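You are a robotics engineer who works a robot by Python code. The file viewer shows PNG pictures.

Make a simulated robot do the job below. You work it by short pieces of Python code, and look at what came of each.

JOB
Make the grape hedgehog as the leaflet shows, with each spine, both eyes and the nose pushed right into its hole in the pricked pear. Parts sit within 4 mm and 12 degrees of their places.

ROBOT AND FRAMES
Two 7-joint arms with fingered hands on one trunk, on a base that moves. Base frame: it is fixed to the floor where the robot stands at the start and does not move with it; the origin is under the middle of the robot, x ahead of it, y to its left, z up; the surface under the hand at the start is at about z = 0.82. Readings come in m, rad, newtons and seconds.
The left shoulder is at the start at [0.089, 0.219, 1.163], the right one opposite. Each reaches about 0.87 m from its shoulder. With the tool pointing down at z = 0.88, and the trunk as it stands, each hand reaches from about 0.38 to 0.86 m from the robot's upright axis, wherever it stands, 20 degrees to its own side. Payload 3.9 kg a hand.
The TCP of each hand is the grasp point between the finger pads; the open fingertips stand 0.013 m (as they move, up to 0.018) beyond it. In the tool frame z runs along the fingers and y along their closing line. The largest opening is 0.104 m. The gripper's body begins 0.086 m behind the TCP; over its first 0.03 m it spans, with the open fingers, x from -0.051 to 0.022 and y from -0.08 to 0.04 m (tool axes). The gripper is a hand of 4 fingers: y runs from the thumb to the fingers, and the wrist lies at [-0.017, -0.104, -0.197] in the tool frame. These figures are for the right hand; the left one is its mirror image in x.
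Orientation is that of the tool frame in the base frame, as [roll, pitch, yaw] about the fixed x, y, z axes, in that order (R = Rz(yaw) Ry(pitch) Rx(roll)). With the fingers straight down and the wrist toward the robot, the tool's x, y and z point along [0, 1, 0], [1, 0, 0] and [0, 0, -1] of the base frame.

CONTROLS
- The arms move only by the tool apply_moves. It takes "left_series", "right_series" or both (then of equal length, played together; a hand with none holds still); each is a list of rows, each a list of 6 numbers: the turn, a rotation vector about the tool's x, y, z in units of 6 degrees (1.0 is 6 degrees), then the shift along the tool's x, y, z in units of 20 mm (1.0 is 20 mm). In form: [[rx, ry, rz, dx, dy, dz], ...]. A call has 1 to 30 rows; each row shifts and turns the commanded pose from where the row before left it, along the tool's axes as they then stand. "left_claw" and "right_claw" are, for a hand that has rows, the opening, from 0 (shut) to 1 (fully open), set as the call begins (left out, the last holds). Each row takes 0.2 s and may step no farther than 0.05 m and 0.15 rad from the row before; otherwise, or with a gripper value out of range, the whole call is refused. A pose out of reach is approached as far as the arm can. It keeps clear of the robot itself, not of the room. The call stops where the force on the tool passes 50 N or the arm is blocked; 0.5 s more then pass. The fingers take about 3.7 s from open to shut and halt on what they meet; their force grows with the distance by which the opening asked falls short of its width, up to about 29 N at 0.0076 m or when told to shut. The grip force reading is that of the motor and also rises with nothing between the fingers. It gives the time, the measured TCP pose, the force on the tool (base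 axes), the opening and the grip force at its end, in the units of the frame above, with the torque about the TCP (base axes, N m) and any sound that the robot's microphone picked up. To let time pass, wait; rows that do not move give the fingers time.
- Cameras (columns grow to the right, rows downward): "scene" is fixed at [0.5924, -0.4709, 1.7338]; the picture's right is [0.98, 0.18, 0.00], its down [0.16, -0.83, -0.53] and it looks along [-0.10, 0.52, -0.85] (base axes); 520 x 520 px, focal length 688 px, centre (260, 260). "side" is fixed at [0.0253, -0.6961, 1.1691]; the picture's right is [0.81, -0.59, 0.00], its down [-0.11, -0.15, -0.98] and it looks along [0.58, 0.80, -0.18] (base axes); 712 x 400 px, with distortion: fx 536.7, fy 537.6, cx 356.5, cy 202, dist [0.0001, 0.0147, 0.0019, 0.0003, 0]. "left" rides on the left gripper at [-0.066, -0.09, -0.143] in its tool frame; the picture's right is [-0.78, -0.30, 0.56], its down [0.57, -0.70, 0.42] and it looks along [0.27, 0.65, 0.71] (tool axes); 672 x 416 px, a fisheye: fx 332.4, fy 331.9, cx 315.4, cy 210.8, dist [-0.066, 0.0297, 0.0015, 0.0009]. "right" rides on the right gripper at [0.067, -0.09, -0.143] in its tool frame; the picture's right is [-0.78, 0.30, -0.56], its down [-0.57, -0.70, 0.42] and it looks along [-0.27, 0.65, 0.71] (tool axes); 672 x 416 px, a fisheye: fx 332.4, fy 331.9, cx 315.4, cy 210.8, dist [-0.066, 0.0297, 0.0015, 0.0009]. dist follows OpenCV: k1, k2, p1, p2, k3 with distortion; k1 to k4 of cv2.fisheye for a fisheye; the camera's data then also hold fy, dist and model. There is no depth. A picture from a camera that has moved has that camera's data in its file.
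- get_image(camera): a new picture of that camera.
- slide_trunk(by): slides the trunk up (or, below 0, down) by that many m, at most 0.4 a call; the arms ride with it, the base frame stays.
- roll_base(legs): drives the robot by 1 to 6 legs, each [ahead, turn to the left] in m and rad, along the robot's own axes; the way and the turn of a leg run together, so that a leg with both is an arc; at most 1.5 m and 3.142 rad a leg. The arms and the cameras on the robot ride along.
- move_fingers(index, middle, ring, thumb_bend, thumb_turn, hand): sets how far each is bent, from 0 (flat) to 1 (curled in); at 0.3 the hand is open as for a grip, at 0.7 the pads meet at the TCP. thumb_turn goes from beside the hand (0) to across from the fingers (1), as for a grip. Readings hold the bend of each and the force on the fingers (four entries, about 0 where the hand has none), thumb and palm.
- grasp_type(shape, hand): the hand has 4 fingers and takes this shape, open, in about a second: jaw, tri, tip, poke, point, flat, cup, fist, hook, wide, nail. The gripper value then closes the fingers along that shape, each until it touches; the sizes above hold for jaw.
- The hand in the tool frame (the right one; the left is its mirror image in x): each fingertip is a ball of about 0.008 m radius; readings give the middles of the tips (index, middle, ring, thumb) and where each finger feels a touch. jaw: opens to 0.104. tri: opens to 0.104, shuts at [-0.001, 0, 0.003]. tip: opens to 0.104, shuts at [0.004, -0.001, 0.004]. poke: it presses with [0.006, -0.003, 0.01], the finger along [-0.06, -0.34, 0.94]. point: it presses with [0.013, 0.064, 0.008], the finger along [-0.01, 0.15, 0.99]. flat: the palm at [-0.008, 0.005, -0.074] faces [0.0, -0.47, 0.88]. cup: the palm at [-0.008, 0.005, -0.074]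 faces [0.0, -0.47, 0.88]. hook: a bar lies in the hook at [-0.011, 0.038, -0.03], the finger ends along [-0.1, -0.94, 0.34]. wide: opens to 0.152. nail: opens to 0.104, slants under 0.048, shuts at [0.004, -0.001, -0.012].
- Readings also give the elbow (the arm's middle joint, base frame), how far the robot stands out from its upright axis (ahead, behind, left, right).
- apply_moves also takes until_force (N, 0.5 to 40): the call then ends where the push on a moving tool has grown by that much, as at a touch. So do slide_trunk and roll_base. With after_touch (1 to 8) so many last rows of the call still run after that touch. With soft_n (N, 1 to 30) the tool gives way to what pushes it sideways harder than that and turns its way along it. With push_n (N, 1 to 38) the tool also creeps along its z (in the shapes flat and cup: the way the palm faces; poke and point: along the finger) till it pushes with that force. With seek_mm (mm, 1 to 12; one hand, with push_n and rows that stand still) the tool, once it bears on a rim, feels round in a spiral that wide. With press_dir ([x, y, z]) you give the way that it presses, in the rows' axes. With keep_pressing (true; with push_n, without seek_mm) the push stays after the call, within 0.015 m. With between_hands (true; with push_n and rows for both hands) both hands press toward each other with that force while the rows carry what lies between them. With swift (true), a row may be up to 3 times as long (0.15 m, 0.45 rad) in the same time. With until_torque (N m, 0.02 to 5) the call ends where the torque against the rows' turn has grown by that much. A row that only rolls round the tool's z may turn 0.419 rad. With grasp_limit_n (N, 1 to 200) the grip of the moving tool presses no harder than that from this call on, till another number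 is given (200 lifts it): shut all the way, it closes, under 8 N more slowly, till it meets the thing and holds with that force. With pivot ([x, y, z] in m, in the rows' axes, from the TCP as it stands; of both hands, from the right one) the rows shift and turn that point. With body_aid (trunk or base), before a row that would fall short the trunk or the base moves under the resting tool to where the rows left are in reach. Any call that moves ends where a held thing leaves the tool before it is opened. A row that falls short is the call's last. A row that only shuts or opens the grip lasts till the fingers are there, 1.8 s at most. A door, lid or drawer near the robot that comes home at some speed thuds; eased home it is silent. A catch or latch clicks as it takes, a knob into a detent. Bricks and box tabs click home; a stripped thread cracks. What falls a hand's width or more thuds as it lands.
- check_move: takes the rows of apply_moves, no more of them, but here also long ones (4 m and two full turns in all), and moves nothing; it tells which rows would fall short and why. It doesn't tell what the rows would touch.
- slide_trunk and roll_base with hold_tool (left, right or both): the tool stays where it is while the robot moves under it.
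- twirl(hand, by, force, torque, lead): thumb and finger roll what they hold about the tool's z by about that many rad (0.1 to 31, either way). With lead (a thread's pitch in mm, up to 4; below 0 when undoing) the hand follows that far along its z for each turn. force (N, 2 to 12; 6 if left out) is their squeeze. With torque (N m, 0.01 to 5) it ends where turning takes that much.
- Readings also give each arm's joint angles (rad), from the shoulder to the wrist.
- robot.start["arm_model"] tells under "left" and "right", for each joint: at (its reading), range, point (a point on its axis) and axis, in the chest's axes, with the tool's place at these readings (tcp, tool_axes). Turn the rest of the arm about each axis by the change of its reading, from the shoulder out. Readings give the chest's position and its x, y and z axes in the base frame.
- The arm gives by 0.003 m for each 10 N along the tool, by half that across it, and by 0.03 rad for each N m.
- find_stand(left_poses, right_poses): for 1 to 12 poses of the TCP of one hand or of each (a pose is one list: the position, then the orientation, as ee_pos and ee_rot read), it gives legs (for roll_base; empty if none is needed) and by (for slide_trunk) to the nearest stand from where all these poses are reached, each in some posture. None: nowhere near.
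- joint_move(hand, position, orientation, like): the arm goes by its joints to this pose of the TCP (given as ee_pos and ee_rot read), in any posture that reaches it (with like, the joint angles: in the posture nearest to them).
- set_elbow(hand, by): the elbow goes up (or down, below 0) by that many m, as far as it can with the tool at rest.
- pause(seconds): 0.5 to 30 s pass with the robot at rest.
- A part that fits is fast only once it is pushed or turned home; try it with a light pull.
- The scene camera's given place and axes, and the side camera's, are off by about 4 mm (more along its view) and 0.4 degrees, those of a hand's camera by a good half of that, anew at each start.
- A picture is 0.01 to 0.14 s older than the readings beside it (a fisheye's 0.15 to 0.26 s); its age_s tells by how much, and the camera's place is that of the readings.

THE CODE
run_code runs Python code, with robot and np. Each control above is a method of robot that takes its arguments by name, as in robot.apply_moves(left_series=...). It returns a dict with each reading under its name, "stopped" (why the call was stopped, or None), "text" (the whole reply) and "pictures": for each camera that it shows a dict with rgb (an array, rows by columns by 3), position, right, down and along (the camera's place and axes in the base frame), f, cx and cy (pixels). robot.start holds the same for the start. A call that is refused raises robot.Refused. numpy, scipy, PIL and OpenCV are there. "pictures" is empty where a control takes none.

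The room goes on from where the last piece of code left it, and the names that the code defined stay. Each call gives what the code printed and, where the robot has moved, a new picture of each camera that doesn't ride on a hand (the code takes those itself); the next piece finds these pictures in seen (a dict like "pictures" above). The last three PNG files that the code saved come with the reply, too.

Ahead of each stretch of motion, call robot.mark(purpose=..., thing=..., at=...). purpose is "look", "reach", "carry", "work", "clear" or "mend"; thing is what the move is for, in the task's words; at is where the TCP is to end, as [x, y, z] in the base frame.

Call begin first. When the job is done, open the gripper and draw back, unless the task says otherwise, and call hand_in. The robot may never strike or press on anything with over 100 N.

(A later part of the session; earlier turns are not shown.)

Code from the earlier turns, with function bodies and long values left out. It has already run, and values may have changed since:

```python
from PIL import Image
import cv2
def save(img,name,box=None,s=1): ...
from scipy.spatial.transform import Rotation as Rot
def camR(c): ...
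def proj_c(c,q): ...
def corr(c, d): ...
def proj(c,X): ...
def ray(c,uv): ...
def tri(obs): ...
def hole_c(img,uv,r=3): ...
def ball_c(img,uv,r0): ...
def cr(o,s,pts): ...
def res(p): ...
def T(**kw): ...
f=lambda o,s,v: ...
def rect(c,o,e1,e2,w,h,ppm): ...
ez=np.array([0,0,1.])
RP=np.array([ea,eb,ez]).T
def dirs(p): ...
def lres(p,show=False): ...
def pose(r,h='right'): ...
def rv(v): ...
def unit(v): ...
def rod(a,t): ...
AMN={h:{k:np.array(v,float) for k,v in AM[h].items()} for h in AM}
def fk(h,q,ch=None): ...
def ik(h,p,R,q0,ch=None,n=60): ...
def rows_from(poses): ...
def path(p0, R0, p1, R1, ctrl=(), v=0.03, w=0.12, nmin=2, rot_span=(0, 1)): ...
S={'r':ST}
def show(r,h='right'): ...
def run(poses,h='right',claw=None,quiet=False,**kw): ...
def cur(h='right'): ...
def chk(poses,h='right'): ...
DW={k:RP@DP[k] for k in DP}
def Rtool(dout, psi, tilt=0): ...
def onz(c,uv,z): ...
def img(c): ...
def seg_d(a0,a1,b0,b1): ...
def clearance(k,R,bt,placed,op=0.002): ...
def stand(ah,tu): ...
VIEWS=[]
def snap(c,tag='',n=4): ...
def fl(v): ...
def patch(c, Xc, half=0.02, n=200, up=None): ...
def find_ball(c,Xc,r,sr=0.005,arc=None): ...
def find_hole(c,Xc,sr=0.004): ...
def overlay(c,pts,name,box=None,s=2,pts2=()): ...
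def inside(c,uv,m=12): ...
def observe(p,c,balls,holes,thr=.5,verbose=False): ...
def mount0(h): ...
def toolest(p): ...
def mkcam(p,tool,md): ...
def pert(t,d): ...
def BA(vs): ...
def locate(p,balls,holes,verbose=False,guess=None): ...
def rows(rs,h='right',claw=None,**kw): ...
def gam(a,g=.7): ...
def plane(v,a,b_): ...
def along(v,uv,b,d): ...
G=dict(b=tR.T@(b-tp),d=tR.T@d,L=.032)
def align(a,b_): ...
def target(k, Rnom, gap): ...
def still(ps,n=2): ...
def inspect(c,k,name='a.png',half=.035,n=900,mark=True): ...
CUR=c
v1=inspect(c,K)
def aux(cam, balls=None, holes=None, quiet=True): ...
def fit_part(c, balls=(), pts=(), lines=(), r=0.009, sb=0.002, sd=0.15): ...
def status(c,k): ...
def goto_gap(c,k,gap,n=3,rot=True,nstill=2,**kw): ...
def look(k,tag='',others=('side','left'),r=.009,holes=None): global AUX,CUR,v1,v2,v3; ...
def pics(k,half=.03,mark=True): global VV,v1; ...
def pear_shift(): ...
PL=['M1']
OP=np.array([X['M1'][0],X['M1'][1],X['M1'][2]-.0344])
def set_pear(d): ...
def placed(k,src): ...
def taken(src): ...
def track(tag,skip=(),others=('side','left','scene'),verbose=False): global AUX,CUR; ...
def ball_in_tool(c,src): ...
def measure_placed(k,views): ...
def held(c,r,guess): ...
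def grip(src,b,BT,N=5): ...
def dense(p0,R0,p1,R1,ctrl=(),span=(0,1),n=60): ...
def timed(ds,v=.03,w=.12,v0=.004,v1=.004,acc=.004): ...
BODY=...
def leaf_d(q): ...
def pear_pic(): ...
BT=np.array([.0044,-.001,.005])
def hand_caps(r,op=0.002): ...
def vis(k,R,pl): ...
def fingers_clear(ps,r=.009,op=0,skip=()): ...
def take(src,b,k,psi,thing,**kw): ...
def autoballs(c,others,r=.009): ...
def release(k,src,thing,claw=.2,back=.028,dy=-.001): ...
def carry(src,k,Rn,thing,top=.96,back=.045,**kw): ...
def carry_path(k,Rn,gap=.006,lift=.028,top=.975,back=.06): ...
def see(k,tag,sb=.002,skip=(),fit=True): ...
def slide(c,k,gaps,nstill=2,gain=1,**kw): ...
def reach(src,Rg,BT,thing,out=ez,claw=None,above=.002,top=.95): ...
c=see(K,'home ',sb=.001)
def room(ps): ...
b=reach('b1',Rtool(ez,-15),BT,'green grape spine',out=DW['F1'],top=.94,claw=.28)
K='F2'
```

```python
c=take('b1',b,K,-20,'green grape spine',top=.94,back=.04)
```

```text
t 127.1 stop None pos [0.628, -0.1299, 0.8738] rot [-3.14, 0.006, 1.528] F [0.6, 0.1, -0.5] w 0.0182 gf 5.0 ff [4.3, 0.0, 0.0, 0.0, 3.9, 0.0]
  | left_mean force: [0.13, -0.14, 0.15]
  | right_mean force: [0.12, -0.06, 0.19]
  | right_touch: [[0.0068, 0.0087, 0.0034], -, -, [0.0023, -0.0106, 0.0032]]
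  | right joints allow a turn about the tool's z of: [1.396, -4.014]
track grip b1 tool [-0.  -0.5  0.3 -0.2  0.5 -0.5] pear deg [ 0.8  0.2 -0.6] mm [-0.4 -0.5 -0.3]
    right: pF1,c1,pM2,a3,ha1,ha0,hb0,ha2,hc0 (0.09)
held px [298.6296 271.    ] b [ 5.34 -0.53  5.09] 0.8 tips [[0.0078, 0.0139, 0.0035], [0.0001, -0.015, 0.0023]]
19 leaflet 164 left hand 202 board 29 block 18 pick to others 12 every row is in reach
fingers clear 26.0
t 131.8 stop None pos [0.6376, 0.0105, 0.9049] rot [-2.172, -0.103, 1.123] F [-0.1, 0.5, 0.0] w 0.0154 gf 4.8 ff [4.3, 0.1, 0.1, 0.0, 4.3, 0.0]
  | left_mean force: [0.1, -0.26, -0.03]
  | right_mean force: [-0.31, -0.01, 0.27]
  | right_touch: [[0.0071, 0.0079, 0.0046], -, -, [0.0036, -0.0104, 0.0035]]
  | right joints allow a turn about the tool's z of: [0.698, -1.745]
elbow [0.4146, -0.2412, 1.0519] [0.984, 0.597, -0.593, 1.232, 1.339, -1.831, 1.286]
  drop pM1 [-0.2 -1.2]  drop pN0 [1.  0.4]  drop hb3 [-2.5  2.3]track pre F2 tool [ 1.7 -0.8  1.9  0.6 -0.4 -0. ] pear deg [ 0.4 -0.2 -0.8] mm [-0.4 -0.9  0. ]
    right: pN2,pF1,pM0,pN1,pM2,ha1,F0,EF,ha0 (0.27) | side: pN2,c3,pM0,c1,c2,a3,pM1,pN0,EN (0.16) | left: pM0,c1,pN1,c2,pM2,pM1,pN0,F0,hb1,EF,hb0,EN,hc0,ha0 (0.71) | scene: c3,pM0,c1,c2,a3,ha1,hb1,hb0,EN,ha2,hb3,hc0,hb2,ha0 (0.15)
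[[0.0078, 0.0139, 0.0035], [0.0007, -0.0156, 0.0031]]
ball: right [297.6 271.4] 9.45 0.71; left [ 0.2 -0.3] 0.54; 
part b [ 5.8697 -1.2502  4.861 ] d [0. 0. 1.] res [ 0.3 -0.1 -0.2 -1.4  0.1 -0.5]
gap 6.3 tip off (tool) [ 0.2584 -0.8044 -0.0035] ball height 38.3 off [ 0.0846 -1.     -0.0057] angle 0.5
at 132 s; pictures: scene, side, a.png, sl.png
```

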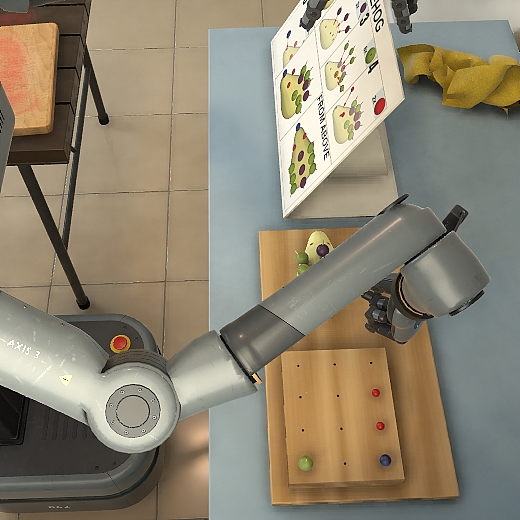

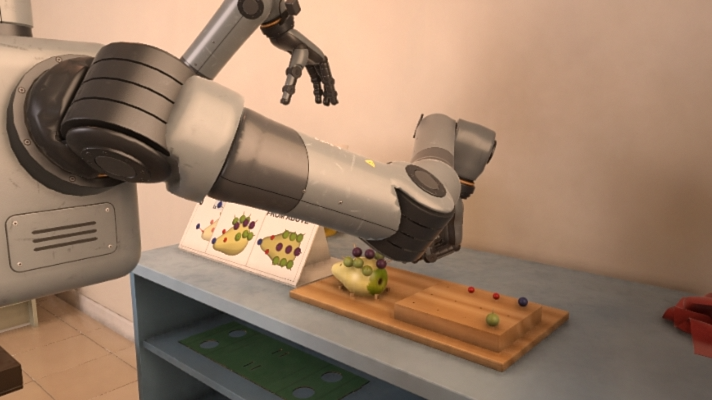

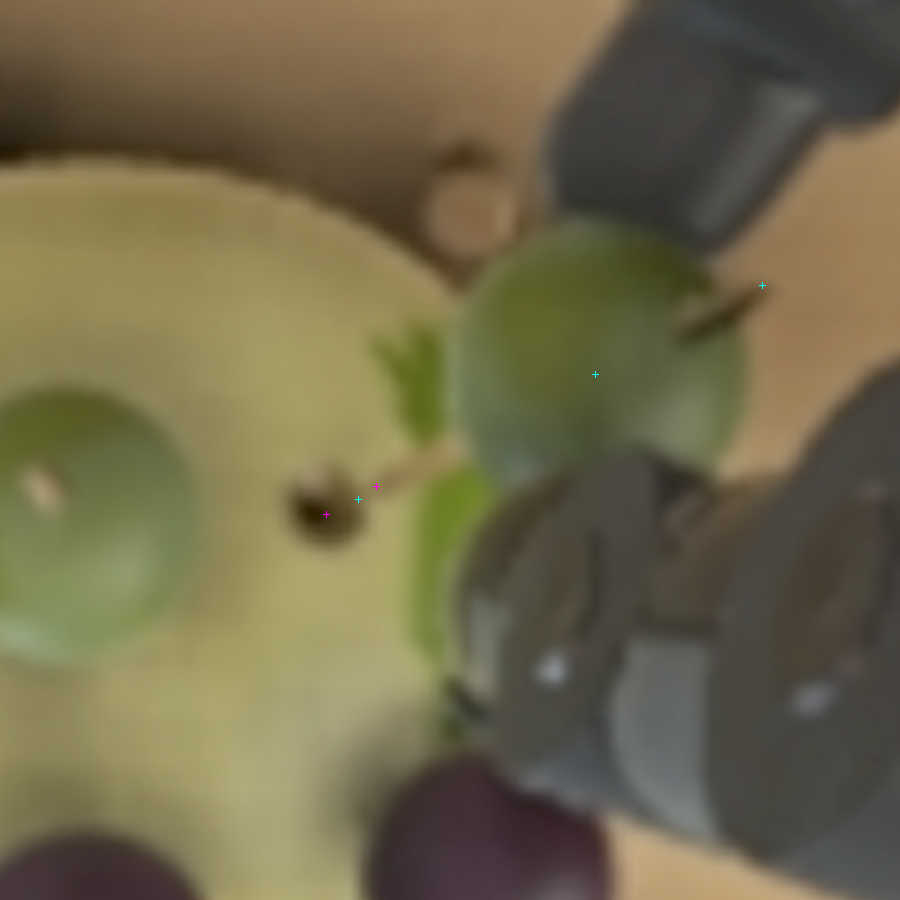

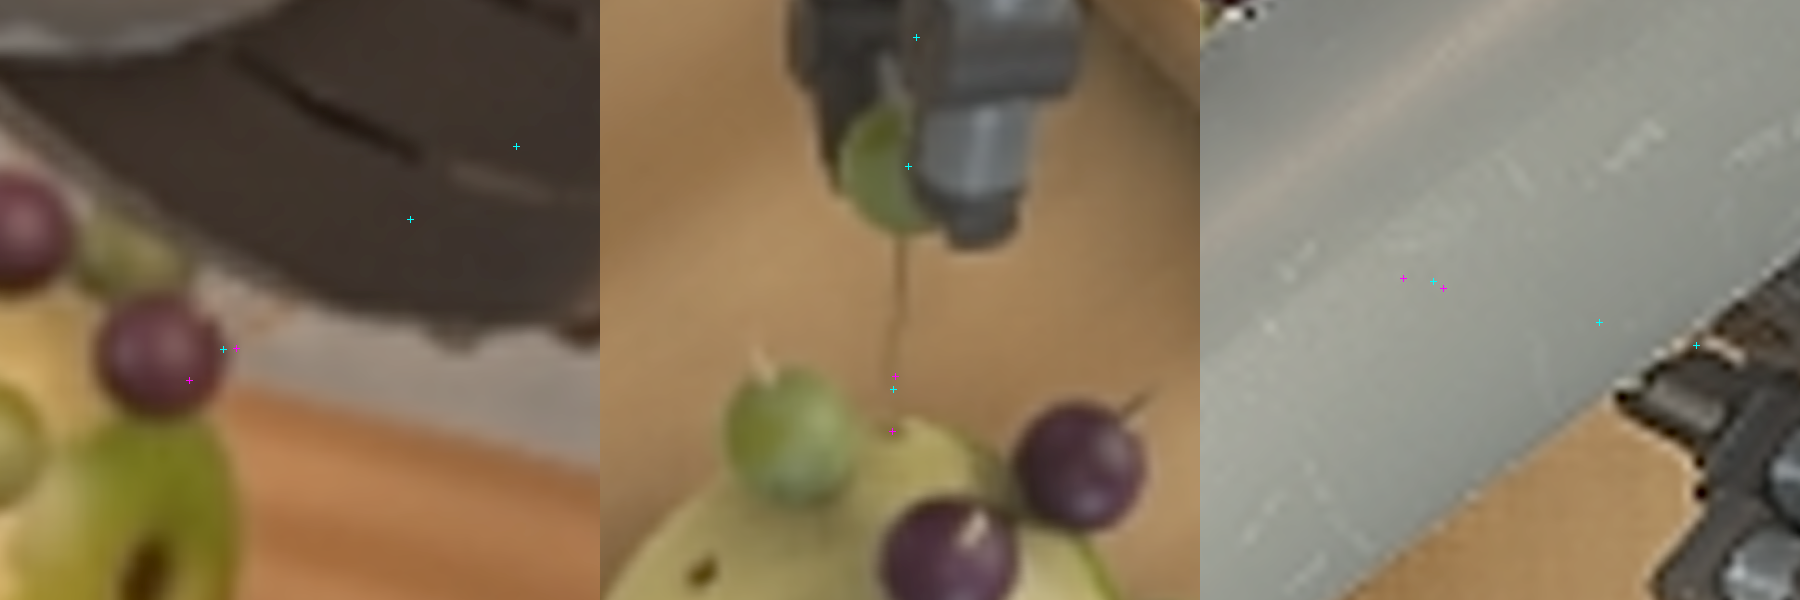

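```python
fit_part(c,[(v1,(596,373),.25)],[],[(v1,(385,486),.3),(v1,(440,458),.3),(v1,(730,307),.5),(VV[1],(294,350),.5),(VV[1],(302,260),.5)],sb=.001,sd=.04);status(c,K)
robot.mark(purpose='work',thing='green grape spine',at=fl(target(K,c['T'][1],-.0225)[0]))
r=goto_gap(c,K,0,n=3,rot=False);c=see(K,'mouth ',fit=False,skip=['pM1'])
```

```text
part b [ 5.8322 -1.3025  4.7475] d [ 0.0061 -0.007   1.    ] res [ 0.1 -0.3 -0.1 -0.1 -0.3 -0.3  0.4 -0.1]
gap 6.4 tip off (tool) [ 0.4142 -1.082  -0.0044] ball height 38.4 off [ 0.0465 -1.0529 -0.0062] angle 0.7
t 132.9 stop None pos [0.6321, 0.0118, 0.8992] rot [-2.171, -0.102, 1.124] F [0.3, -0.6, -0.7] w 0.0154 gf 5.0 ff [4.6, 0.1, 0.0, 0.0, 4.7, 0.0]
  | left_mean force: [-0.03, 0.17, -0.03]
  | right_mean force: [-0.22, 0.17, -0.49]
  | right_touch: [[0.007, 0.0078, 0.0054], -, -, [0.0015, -0.0083, 0.0043]]
  | right joints allow a turn about the tool's z of: [0.698, -1.745]
  drop pN0 [1.  0.4]track mouth F2 tool [ 2.1 -0.8  3.   1.1  0.8 -0.4] pear deg [ 0.4 -0.3 -0.7] mm [-0.3 -0.9  0.2]
    right: pF1,pN2,pM0,pN1,pM2,F0,EF,ha0 (0.25) | side: pN2,c3,pM0,c1,c2,a3,EN (0.13) | left: pM0,c1,pN1,c2,pM2,F0,hb1,EF,hb0,EN,ha0 (0.70) | scene: c3,c1,c2,a3,ha1,hb1,hb0,EN,ha2,hb3,hc0,hb2,ha0 (0.15)
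[[0.0078, 0.0139, 0.0035], [-0.0003, -0.0161, 0.0031]]
ball: right [298.7 271.7] 9.39 0.68; 
gap -0.7 tip off (tool) [-0.4113  0.4801  0.0004] ball height 31.3 off [-0.7827  0.5235 -0.0014] angle 0.7
at 133 s; pictures: scene, side, a.png, sl.png
```

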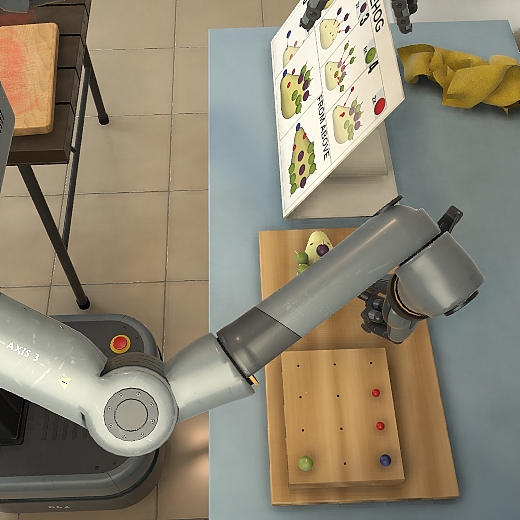

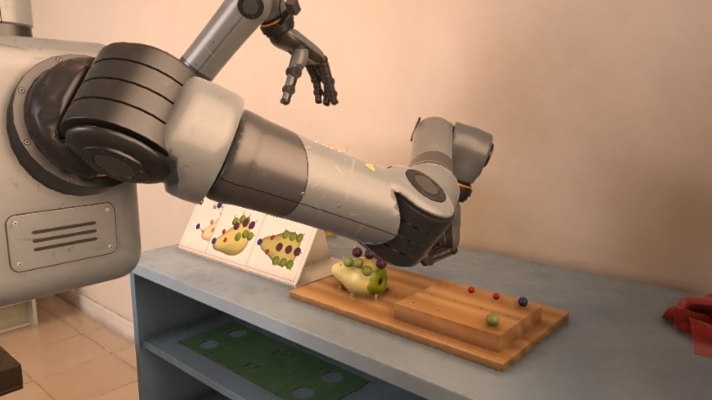

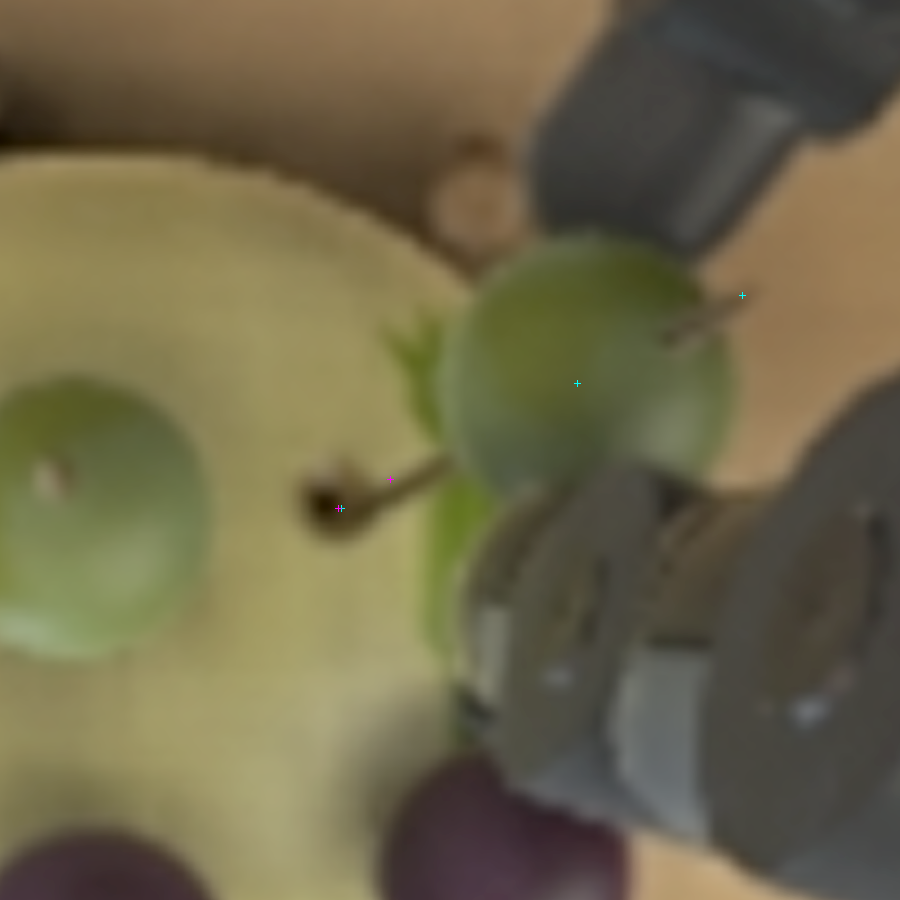

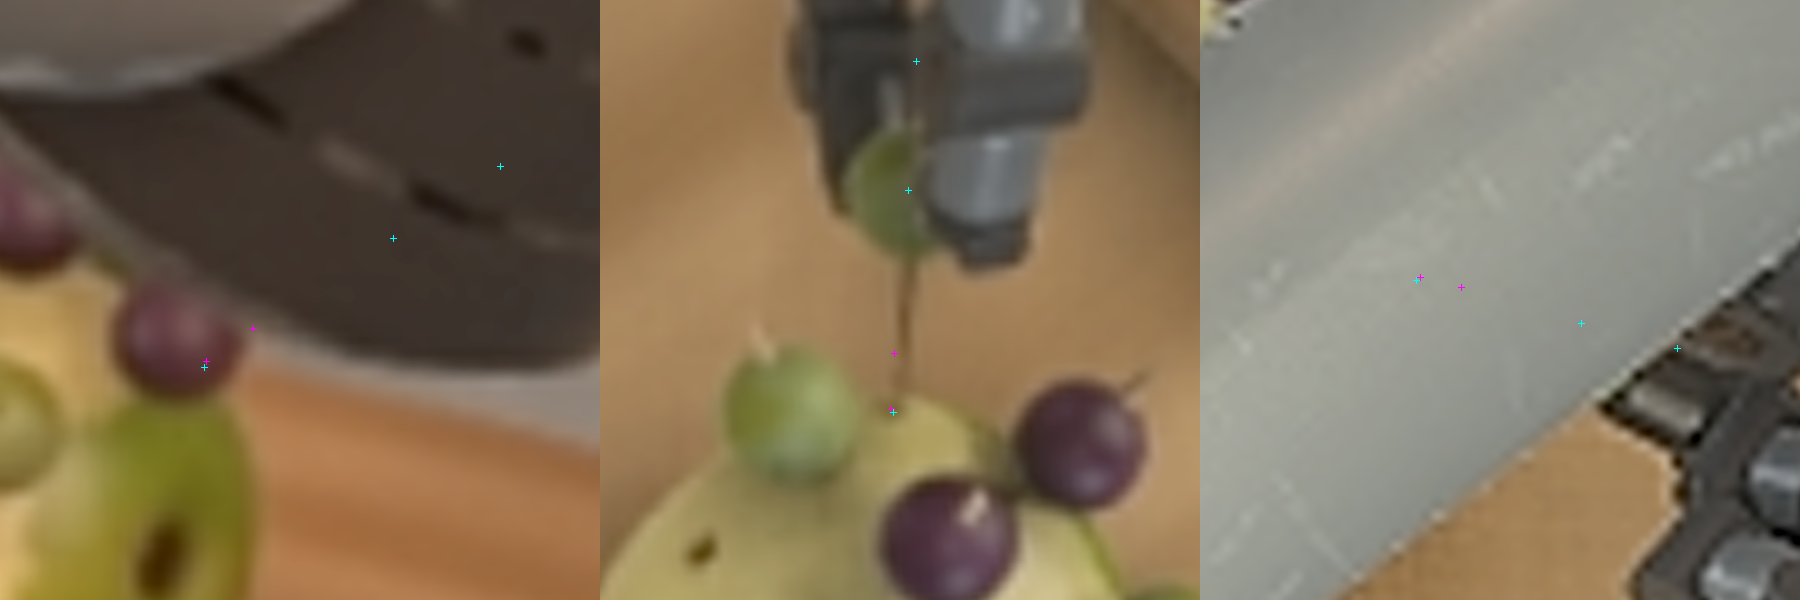

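```python
G['b']=G['b']+np.array([-.0006,0,0])
r=slide(c,K,[-1,-2.5,-5,-9,-13,-17,-20,-22,-23,-23.6],until_force=2.5)
c=see(K,'home ',sb=.001,skip=['pM1'])
```

```text
t 135.5 stop None pos [0.6177, 0.0225, 0.8885] rot [-2.164, -0.097, 1.124] F [0.9, 0.1, -0.3] w 0.0145 gf 4.6 ff [4.6, 0.1, 0.1, 0.1, 4.4, 0.1]
  | left_mean force: [0.06, -0.09, -0.1]
  | right_mean force: [0.58, -0.29, 0.12]
  | right_touch: [[0.0066, 0.0084, 0.005], -, -, [0.0019, -0.0104, 0.0051]]
  | right joints allow a turn about the tool's z of: [0.873, -1.92]
  drop pN0 [1.  0.3]track home F2 tool [ 1.1 -0.8  2.7  0.7  0.4 -0.3] pear deg [ 0.5 -0.2 -1.2] mm [-0.4 -1.2  0. ]
    right: pF1,pN2,pM0,pN1,F0,EF,ha0 (0.26) | side: c3,c1,c2,a3,pN0,EN (0.12) | left: pM0,c1,pN1,c2,pM2,pN0,F0,hb1,EF,hb0,EN,hc0,ha0 (0.72) | scene: c3,c1,c2,a3,ha1,hb1,hb0,EN,ha2,hb3,hc0,hb2,ha0 (0.16)
[[0.0078, 0.0139, 0.0035], [-0.0003, -0.0161, 0.0031]]
ball: right [297.9 271.7] 9.38 0.71; 
part b [ 5.6448 -1.2673  4.88  ] d [ 0.0061 -0.007   1.    ] res [ 0.1 -0.  -0. ]
gap -22.9 tip off (tool) [ 1.1345 -0.2011 -0.0055] ball height 9.1 off [ 1.1143  0.1316 -0.0065] angle 0.6
at 136 s; pictures: scene, side, a.png, sl.png
```

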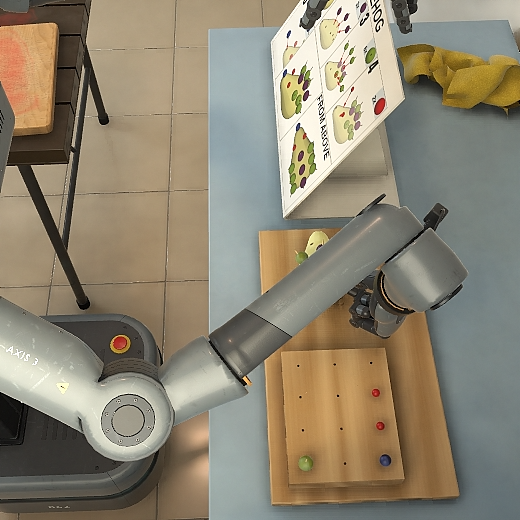

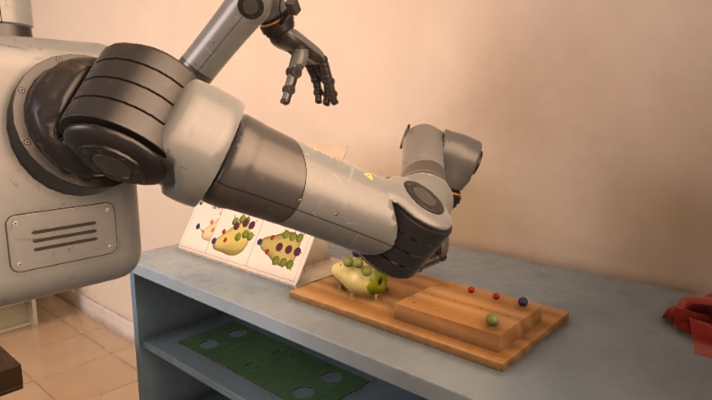

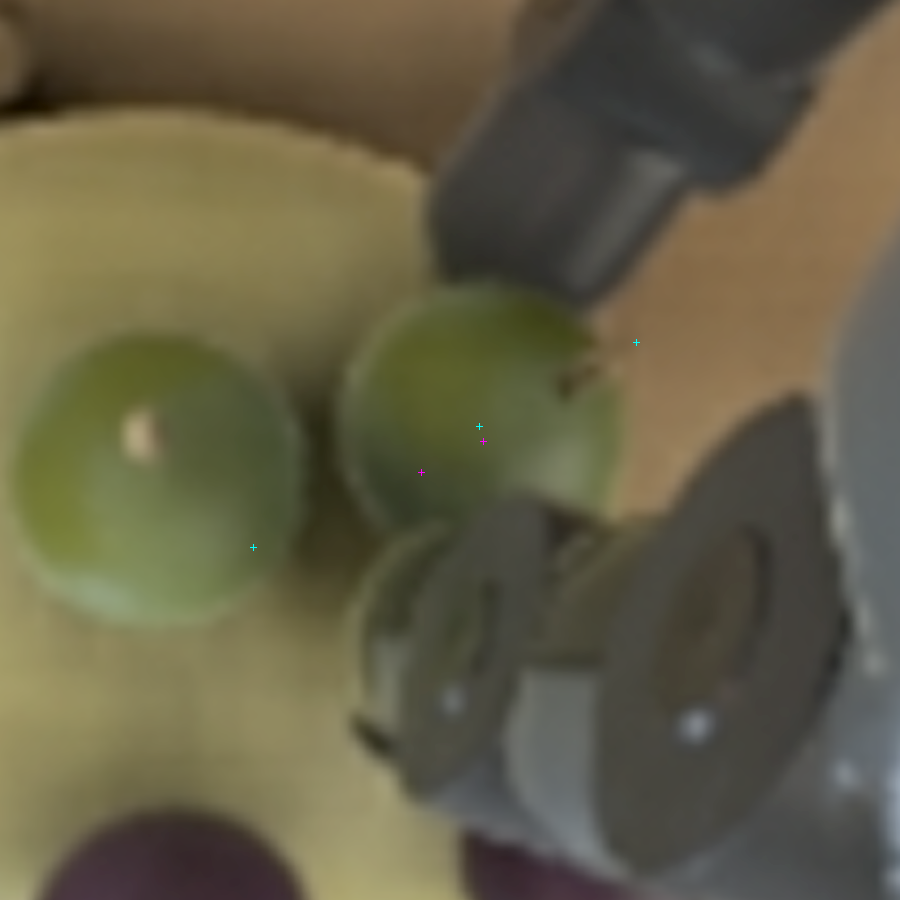

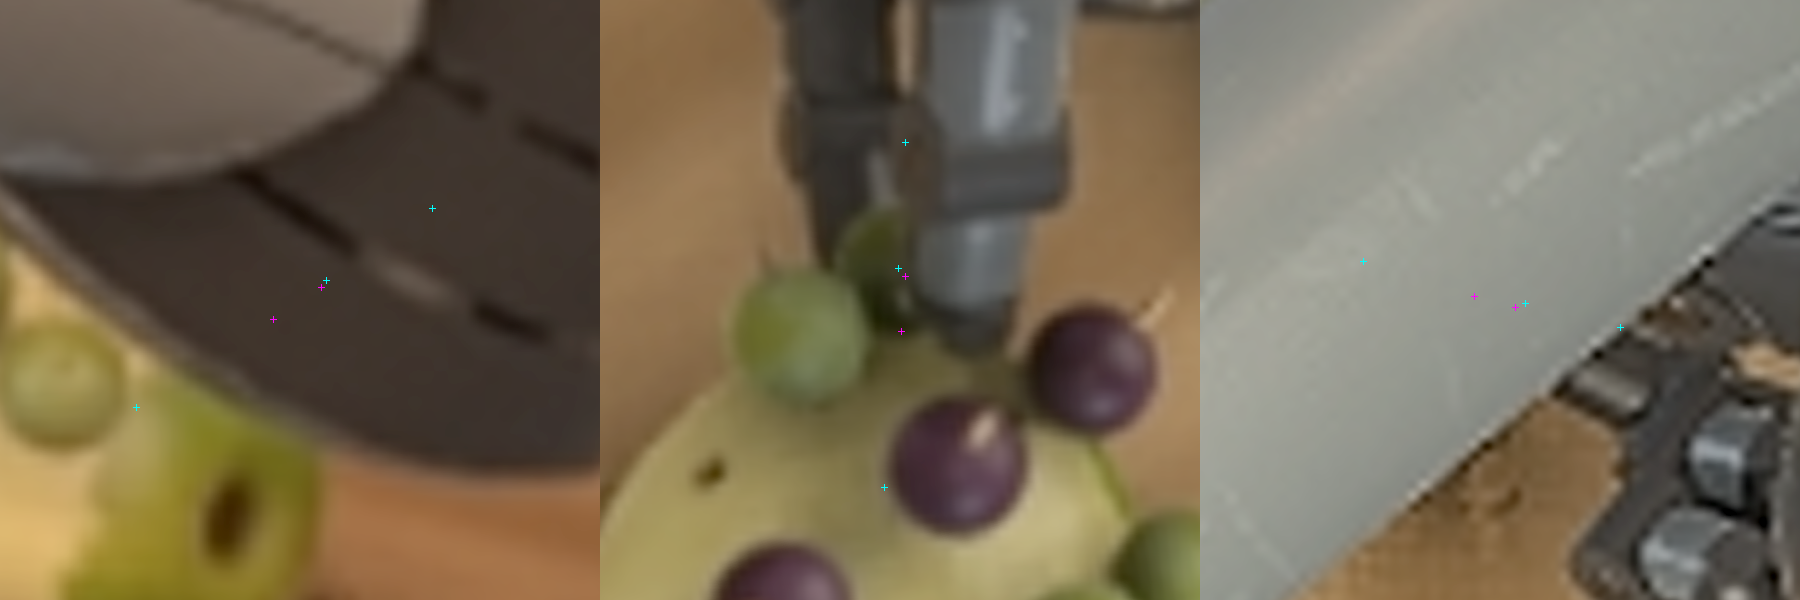

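```python
release('F2','b1','green grape spine',dy=0)
b=reach('a3',Rtool(ez,0),BT,'green grape spine',out=DW['F2'],top=.94,claw=.28)
for k in PL: measure_placed(k,AUX+[CUR])
tg={v['tag']:v for v in VIEWS if v['cam']=='right'}
def draw_body(tag,i,name,box,s):
    v=tg[tag];tp,tR=v['c']['T'];c=v['aux'][i];a=np.array(Image.fromarray(c['rgb']).crop(box).resize(((box[2]-box[0])*s,(box[3]-box[1])*s),Image.BICUBIC))
    for q,r in BODY:
        w=tp+tR@np.array(q);uv=(proj(c,w)[0]-box[:2]+.5)*s;cv2.circle(a,tuple(int(x) for x in uv),int(s*r*c['f']/((w-c['position'])@c['along'])),(0,255,255),1)
    return a
save(np.hstack([draw_body('pre N2',2,'',(100,240,330,420),4),draw_body('pre N0',2,'',(100,110,330,290),4)]),'b.png')
```

```text
release clearance 4.6
t 137.6 stop None pos [0.6382, 0.012, 0.9048] rot [-2.164, -0.097, 1.126] F [-0.3, 0.5, -0.4] w 0.0203 gf 0.2 ff [0.0, 0.0, 0.1, 0.1, 0.0, 0.0]
  | right joints allow a turn about the tool's z of: [0.698, -1.745]
[[0.0078, 0.0172, 0.0039], [-0.0102, -0.0031, -0.0465], [-0.0297, -0.0067, -0.0543], [0.0004, -0.019, 0.0034]]
19 leaflet 163 left hand 203 board 31 block 20 fingers 18 every row is in reach
t 141.7 stop None pos [0.5997, -0.2285, 0.8761] rot [3.139, -0.002, 1.796] F [-0.2, -0.3, -0.1] w 0.0273 gf 0.1 ff [0.0, 0.0, 0.0, 0.1, 0.0, 0.0]
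  | left_mean force: [-0.18, -0.02, 0.49]
  | right_mean force: [0.03, 0.53, -0.48]
  | right joints allow a turn about the tool's z of: [2.094, -3.665]
elbow [0.2151, -0.4714, 1.0799] [-0.045, 1.342, -0.201, 2.187, 0.812, -1.0, 0.768]
  drop hb3 [ 2.9 -5.9]track at a3 tool [-0.5 -0.5  0.5  0.4 -0.2 -0.9] pear deg [ 0.8 -0.1 -1.2] mm [-0.7 -1.1 -0.4]
    right: c3,c1,c2,ha1,ha0,hb2,hb1,hb0,ha2,hc0 (0.16) | side:  (0.00) | left: pM0,c1,pN1,c2,pM2,pM1,pN0,ha0,F0,hb2,hb1,EF,hb0,hc0,EN (0.79) | scene: pN2,c3,pM0,c1,c2,pM2,pM1,ha1,ha0,hb1,hb0,hc0,EN (0.17)
ball in tool [ 4.51 -0.64  6.22] map [ 4.41 -0.59  6.15] 0.68
M1 ['left', 'scene'] height 9.4 lateral [ 0.   0.3 -0. ] res [-0.1 -0.1 -0.1  0. ]
M0 ['left', 'scene'] height 9.7 lateral [-0.7  0.6 -0.4] res [-0.1 -0.1 -0.1  0. ]
M2 ['left', 'scene'] height 9.7 lateral [ 0.7  0.6 -0.7] res [-0.1 -0.1 -0.1  0. ]
N1 ['left', 'scene'] height 10.1 lateral [ 0.4 -0.4 -0.4] res [-0.1 -0.2 -0.2  0. ]
N2 ['left', 'scene'] height 9.1 lateral [ 0.6  0.1 -0.5] res [-0.  -0.1 -0.1  0. ]
N0 ['left', 'scene'] height 9.7 lateral [ 0.3 -0.2  0. ] res [-0.1 -0.2 -0.2  0. ]
F1 not enough views
F2 not enough views
at 142 s; pictures: scene, side, a.png, pear.png, b.png
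```

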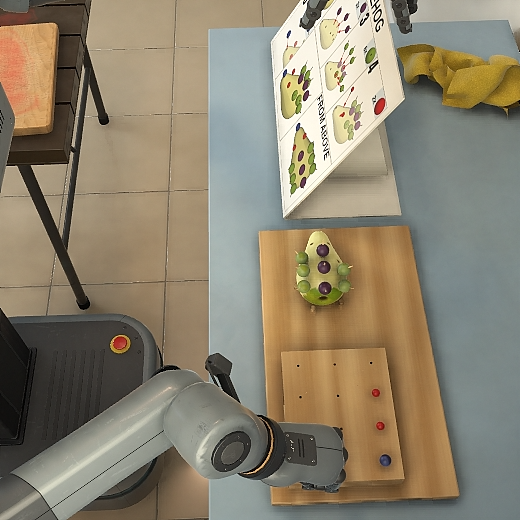

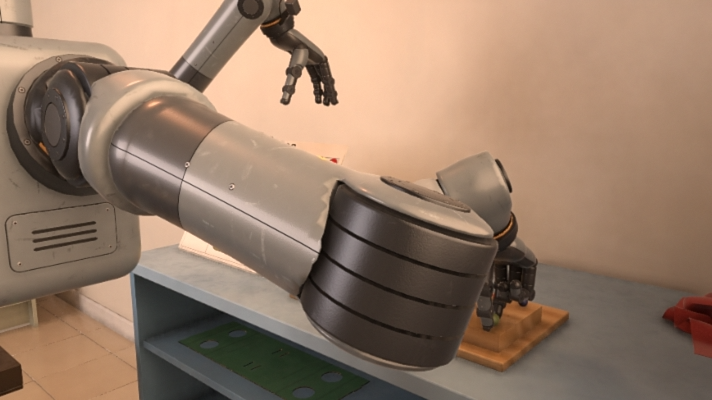

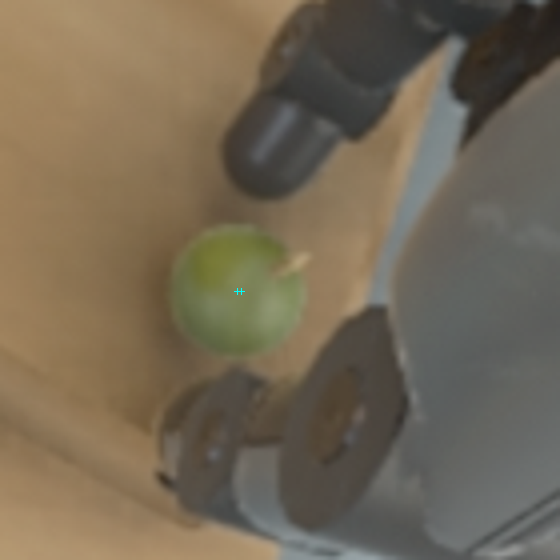

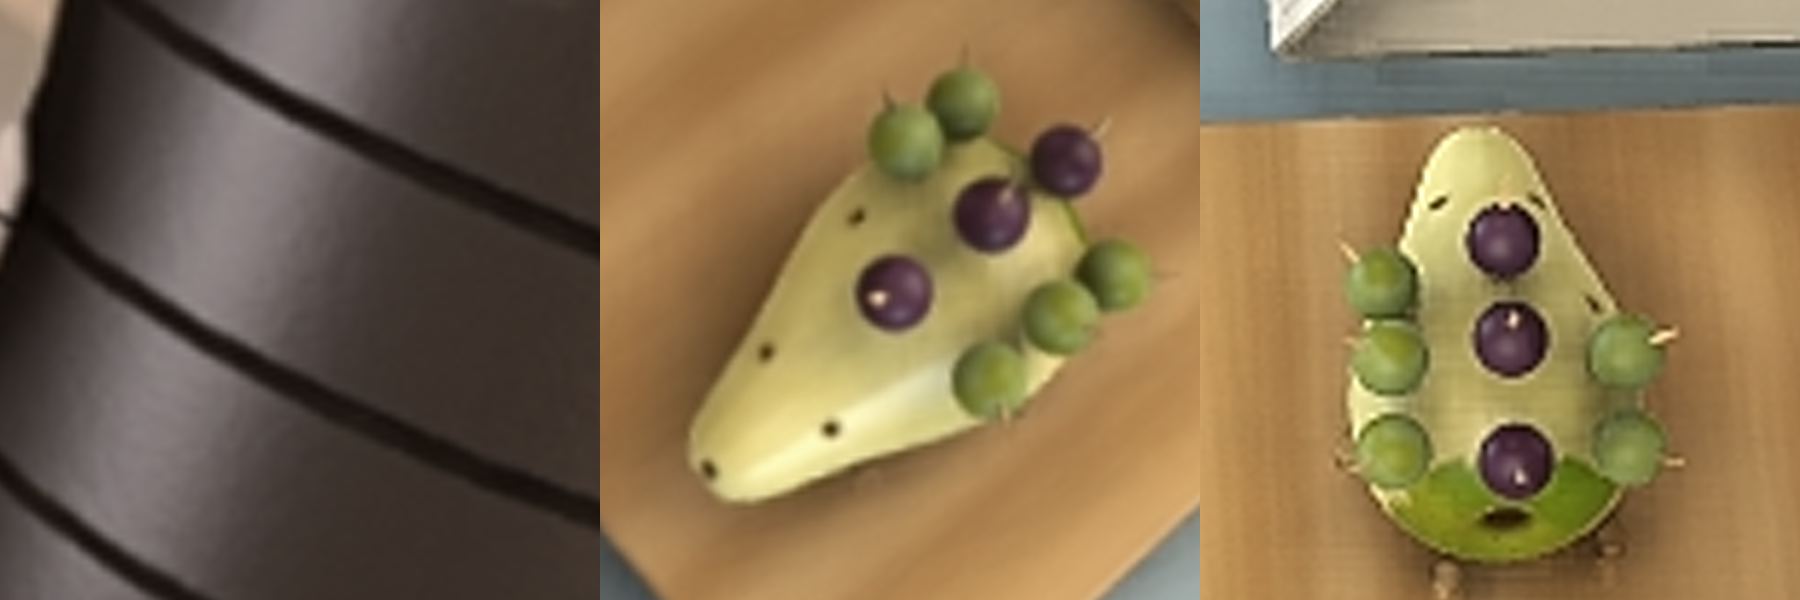

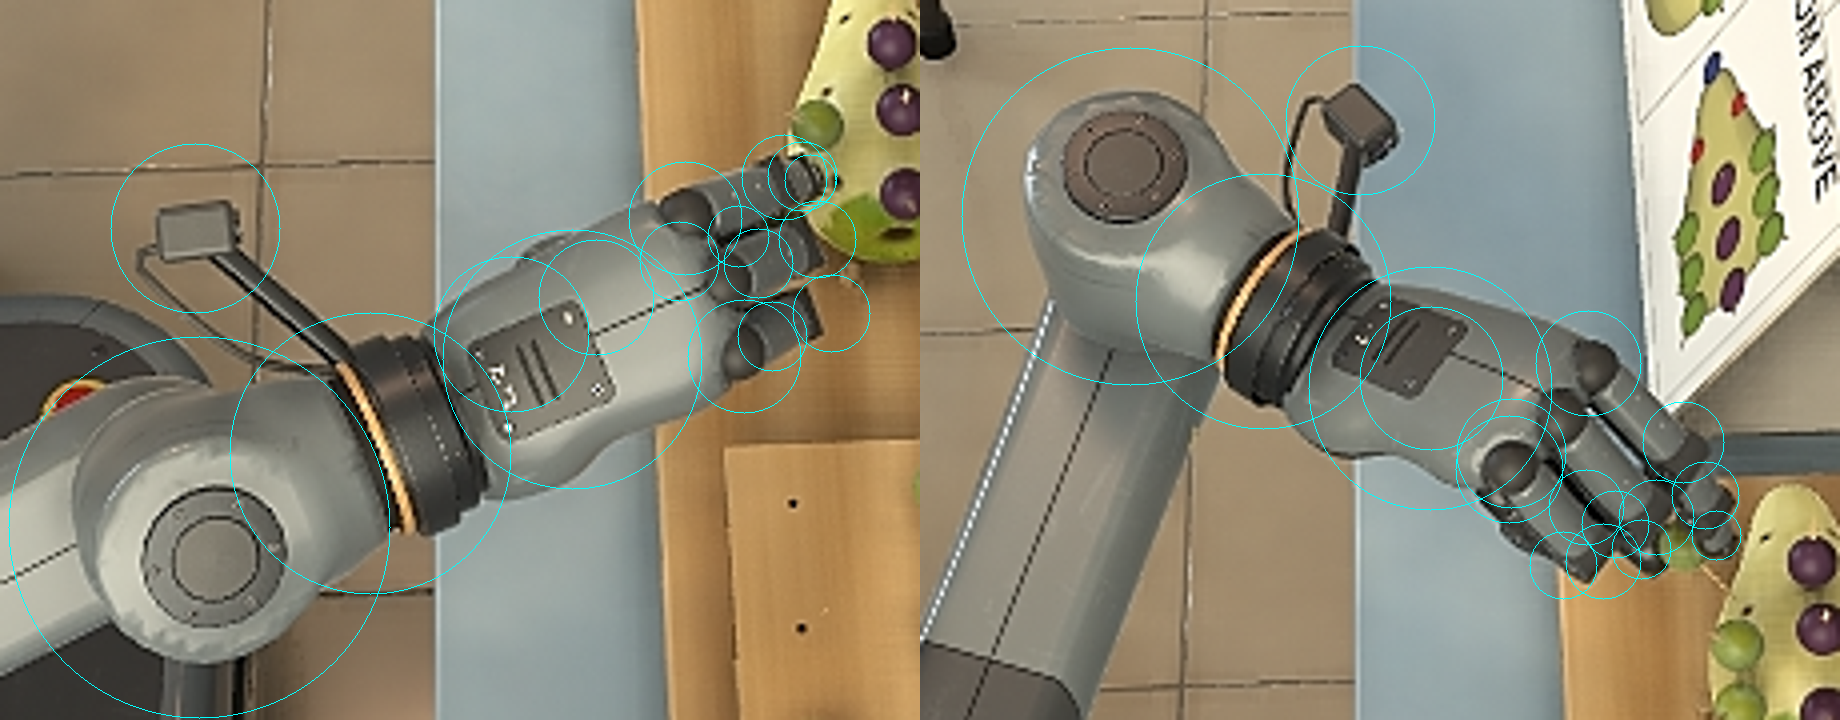

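```python
CHP=np.array(S['r']['chest position']);CHR=np.array(S['r']['chest axes']).T;Z3=np.zeros(3)
def fkw(q):
    p,R,pts,ax=fk('right',q,Z3);return CHP+CHR@p,CHR@R,CHP+pts@CHR.T,ax@CHR.T
def ikw(p,R,q0,null=False):
    q=np.array(q0,float);lo,hi=AMN['right']['range'].T
    for it in range(60):
        pp,RR,pts,ax=fkw(q);e=np.r_[p-pp,0.2*Rot.from_matrix(R@RR.T).as_rotvec()]
        if np.linalg.norm(e)<1e-4: break
        J=np.r_[np.cross(ax,pp-pts).T,0.2*ax.T];dq=J.T@np.linalg.solve(J@J.T+1e-4*np.eye(6),e);dq*=min(1,.1/np.abs(dq).max());q=np.clip(q+dq,lo+.02,hi-.02)
    return q,np.linalg.norm(e)
def forearm(q):
    p,R,pts,ax=fkw(q);w=pts[5];a6=ax[5];e=pts[3];return w,a6,e,ax[4]
out=[]
for tag,q in [('pre F1',[0.96, 0.375, -0.347, 1.213, 1.131, -1.803, 0.199]),('pre F2',[0.984, 0.597, -0.593, 1.232, 1.339, -1.831, 1.286])]:
    w,a6,e,a5=forearm(q);print(fkw(q)[0],tg[tag]['c']['T'][0],w,a6,a5)
    row=[]
    for i,box in [(2,(270,130,500,330)),(0,(330,80,560,280))]:
        a=draw_body(tag,i,'',box,3);c=tg[tag]['aux'][i]
        for t in(-.09,-.06,-.03,0,.03,.06,.09):
            uv=(proj(c,w+a6*t)[0]-box[:2]+.5)*3;cv2.circle(a,tuple(int(x) for x in uv),3,(255,0,0) if t>0 else (0,0,255),-1)
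        for t in(.1,.2):
            uv=(proj(c,w+unit(e-w)*t)[0]-box[:2]+.5)*3;cv2.circle(a,tuple(int(x) for x in uv),3,(0,255,0),-1)
        row.append(a)
    out.append(np.hstack(row))
save(np.vstack(out),'b.png')
```

```text
[0.6337 0.0487 0.9219] [0.6341 0.0487 0.9196] [ 0.7076 -0.0327  1.1162] [ 0.7162 -0.5763 -0.3936] [0.6979 0.5948 0.3988]
[0.6377 0.0106 0.9053] [0.6376 0.0106 0.9042] [ 0.7149 -0.0674  1.0998] [ 0.7143 -0.6151 -0.3338] [0.6964 0.6717 0.2523]
at 142 s; pictures: b.png
```

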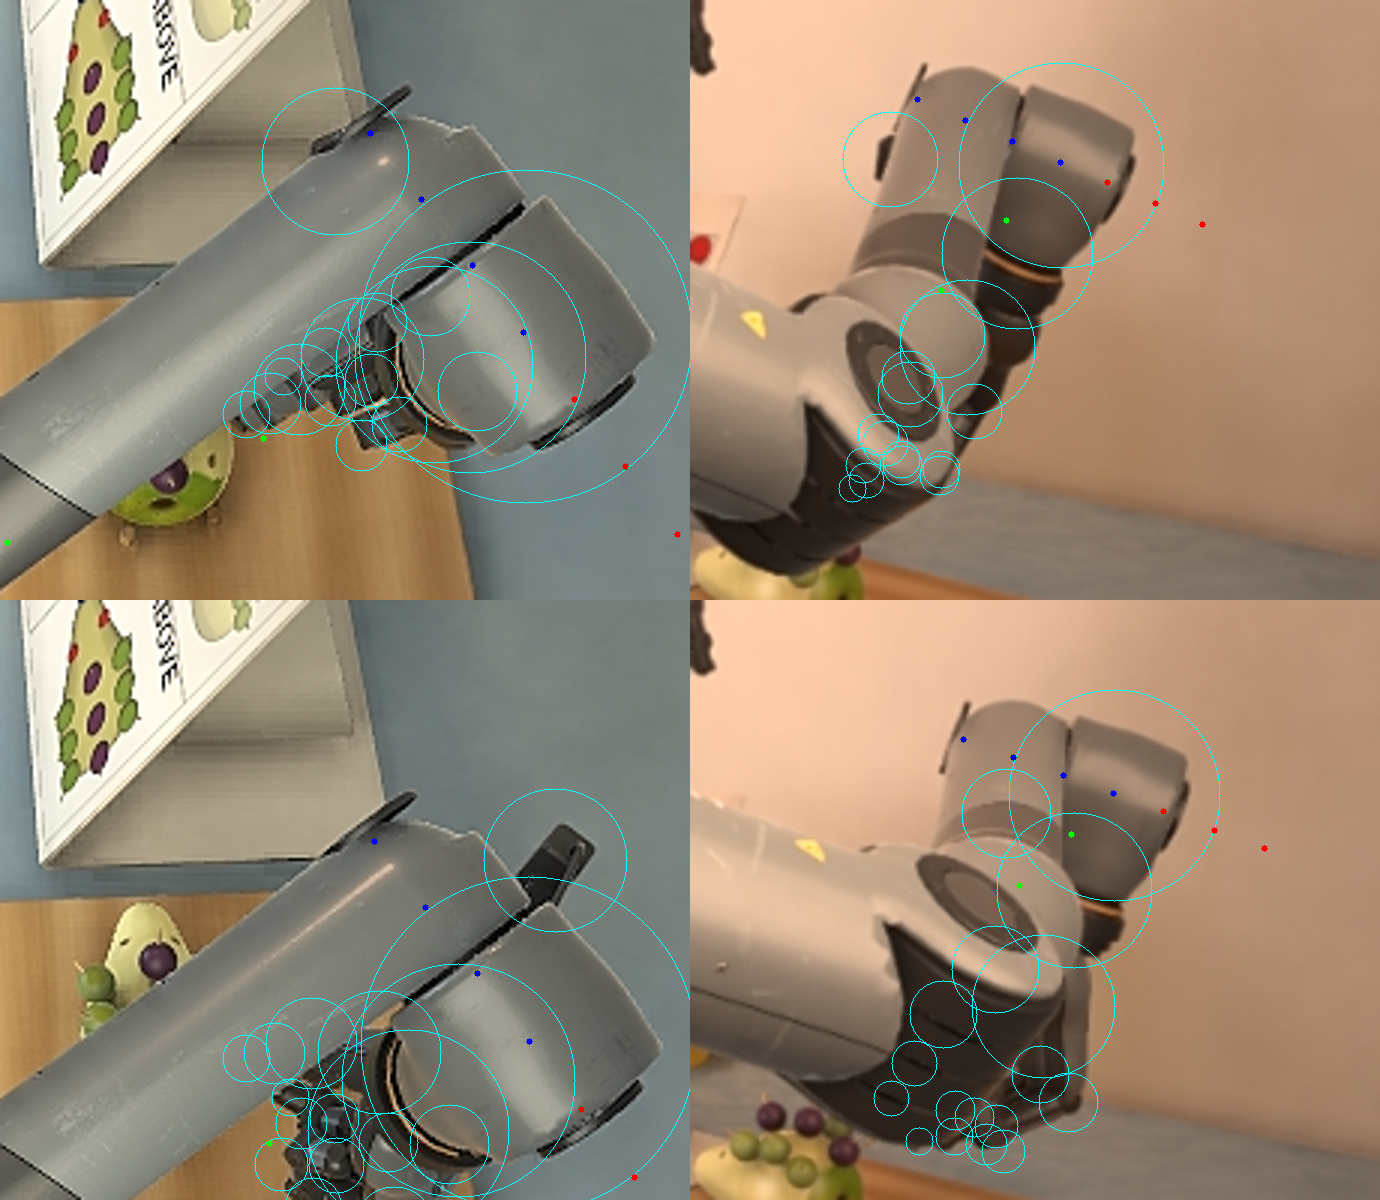

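```python
BODY[-1]=((.072,-.1,-.155),.021);BODY[-2]=((-.017,-.104,-.197),.055)
def arm_room(q):
    w,a6,e,a5=forearm(q);lp,lR=cur('left')
    LH_=[(lp+lR@np.array(t),.012) for t in S['r']['left_fingertips']]+[(lp+lR@(np.array(t)-[0,0,.04]),.015) for t in S['r']['left_fingertips']]+[(lp+lR@(np.array(c)*[-1,1,1]),r) for c,r in BODY[-4:]]
    sp=[(w-a6*o-a5*t,r) for t,o,r in[(0,.062,.048),(.04,.058,.04),(.08,.052,.04),(.12,.045,.04),(.16,.035,.042),(.2,.025,.045),(.25,.01,.05)]]
    return min(leaf_d(q_)-r for q_,r in sp),min(np.linalg.norm(q_-l)-r-rl for q_,r in sp for l,rl in LH_)
def arm_path(ps,q=None):
    q=S['r']['right_joint angles'] if q is None else q;a=b=1;em=0
    for p,R in ps:
        q,e=ikw(p,R,q);x,y=arm_room(q);a=min(a,x);b=min(b,y);em=max(em,e)
    return f'arm: leaflet {a*1000:.0f} left {b*1000:.0f} err {em*1000:.1f} elbow z {fkw(q)[2][3][2]:.2f} q6 {q[5]:.2f}',min(a,b),em
QS=[[0.96, 0.375, -0.347, 1.213, 1.131, -1.803, 0.199],[0.777, 1.155, -0.963, 1.951, 0.726, -1.1, 1.068],S['r']['right_joint angles']]
K='F0';G.update(b=BT.copy(),d=np.array([0,0,1.]),L=.032)
for psi in(5,10,15,20,25): 
    t=[target(K,Rtool(DW[K],psi),g) for g in(.012,.006,-.023)];print(psi,round(1000*fingers_clear(t,.009,.004),1),room(t)[0])
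    for q in QS: print('    ',arm_path(t,q)[0])
```

```text
5 4.0 leaflet 16 left hand 40 board 39 block 104
     arm: leaflet 12 left 18 err 0.1 elbow z 1.05 q6 -1.97
     arm: leaflet 18 left 22 err 0.1 elbow z 1.11 q6 -1.77
     arm: leaflet 16 left 21 err 0.1 elbow z 1.09 q6 -1.86
10 5.4 leaflet 21 left hand 48 board 39 block 106
     arm: leaflet 15 left 20 err 0.1 elbow z 1.05 q6 -1.95
     arm: leaflet 20 left 24 err 0.0 elbow z 1.11 q6 -1.74
     arm: leaflet 19 left 23 err 0.1 elbow z 1.09 q6 -1.84
15 4.8 leaflet 26 left hand 56 board 39 block 108
     arm: leaflet 18 left 22 err 0.1 elbow z 1.05 q6 -1.94
     arm: leaflet 23 left 27 err 0.0 elbow z 1.12 q6 -1.72
     arm: leaflet 21 left 25 err 0.1 elbow z 1.09 q6 -1.82
20 3.8 leaflet 32 left hand 65 board 39 block 108
     arm: leaflet 21 left 26 err 0.1 elbow z 1.05 q6 -1.92
     arm: leaflet 25 left 30 err 0.0 elbow z 1.12 q6 -1.71
     arm: leaflet 24 left 29 err 0.0 elbow z 1.09 q6 -1.80
25 2.3 leaflet 39 left hand 70 board 40 block 109
     arm: leaflet 25 left 30 err 0.0 elbow z 1.06 q6 -1.91
     arm: leaflet 28 left 33 err 0.0 elbow z 1.12 q6 -1.69
     arm: leaflet 27 left 33 err 0.0 elbow z 1.09 q6 -1.79
at 142 s; pictures: none, as the robot has not moved
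```

```python
_cp=carry_path
def carry_path(k,Rn,**kw):
    ps,ok=_cp(k,Rn,**kw);t,m,e=arm_path(ps);print(t);return ps,ok and m>.008
c=take('a3',b,K,15,'green grape spine',top=.975,back=.05)
```

```text
t 143.2 stop None pos [0.6005, -0.2287, 0.8748] rot [3.139, -0.002, 1.794] F [0.3, -0.2, 0.3] w 0.0142 gf 4.6 ff [5.0, 0.0, 0.0, 0.1, 4.8, 0.1]
  | left_mean force: [0.12, -0.06, 0.03]
  | right_mean force: [0.21, 0.02, -0.01]
  | right_touch: [[0.0056, 0.009, 0.0054], -, -, [0.0012, -0.009, 0.0042]]
  | right joints allow a turn about the tool's z of: [2.094, -3.665]
track grip a3 tool [-0.6 -0.1  0.5 -0.5 -0.3 -0.9] pear deg [ 0.8 -0.1 -1.2] mm [-0.7 -1.1 -0.4]
    right: c3,c1,c2,ha1,ha0,hb2,hb1,hb0,ha2,hc0 (0.13)
held px [300.1011 271.5868] b [ 4.52 -0.52  4.76] 0.85 tips [[0.0084, 0.0136, 0.0037], [-0.0012, -0.015, 0.0028]]
21 leaflet 28 left hand 58 board 29 block 18 pick to others 8 every row is in reach
arm: leaflet 23 left 27 err 0.1 elbow z 1.11 q6 -1.80
fingers clear 18.2
t 147.7 stop None pos [0.6268, 0.0842, 0.9159] rot [-2.368, 0.081, 2.223] F [-0.5, -0.3, 0.2] w 0.013 gf 5.1 ff [5.1, 0.0, 0.0, 0.0, 5.2, 0.1]
  | left_mean force: [-0.29, -0.2, 0.09]
  | right_mean force: [-0.02, 0.13, -0.07]
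  | right_touch: [[0.0073, 0.0092, 0.0053], -, -, [0.0022, -0.0081, 0.0047]]
  | right joints allow a turn about the tool's z of: [1.047, -0.524]
elbow [0.4271, -0.1243, 1.1082] [1.33, 0.312, -0.981, 0.955, 1.199, -1.808, 0.391]
track pre F0 tool [ 0.8 -0.2  0.5  2.4 -0.  -0.6] pear deg [ 1.  0. -1.] mm [-0.5 -0.9  0.2]
    right: pN2,pM0,c1,pN1,pM2,pM1,pN0,EF,hb0,EN,hc0 (0.22) | side: pN2,c3,pM0,c1,c2,EN (0.07) | left: pM0,pM1,EF,EN (0.71) | scene: pN2,c3,pM0,c1,c2,pM2,pM1,ha1,hb1,hb0,EN,ha2,hb3,ha3,hc0,hb2,ha0 (0.15)
[[0.0084, 0.0136, 0.0037], [0.0003, -0.0159, 0.004]]
ball: right [299.2 271.1] 9.43 0.8; 
part b [ 5.0476 -0.483   4.9395] d [0. 0. 1.] res [ 0.  0. -0.]
gap 5.6 tip off (tool) [-0.3789  3.0255  0.0002] ball height 37.6 off [-0.3325  3.0296  0.0001] angle 0.1
at 148 s; pictures: scene, side, a.png, sl.png
```

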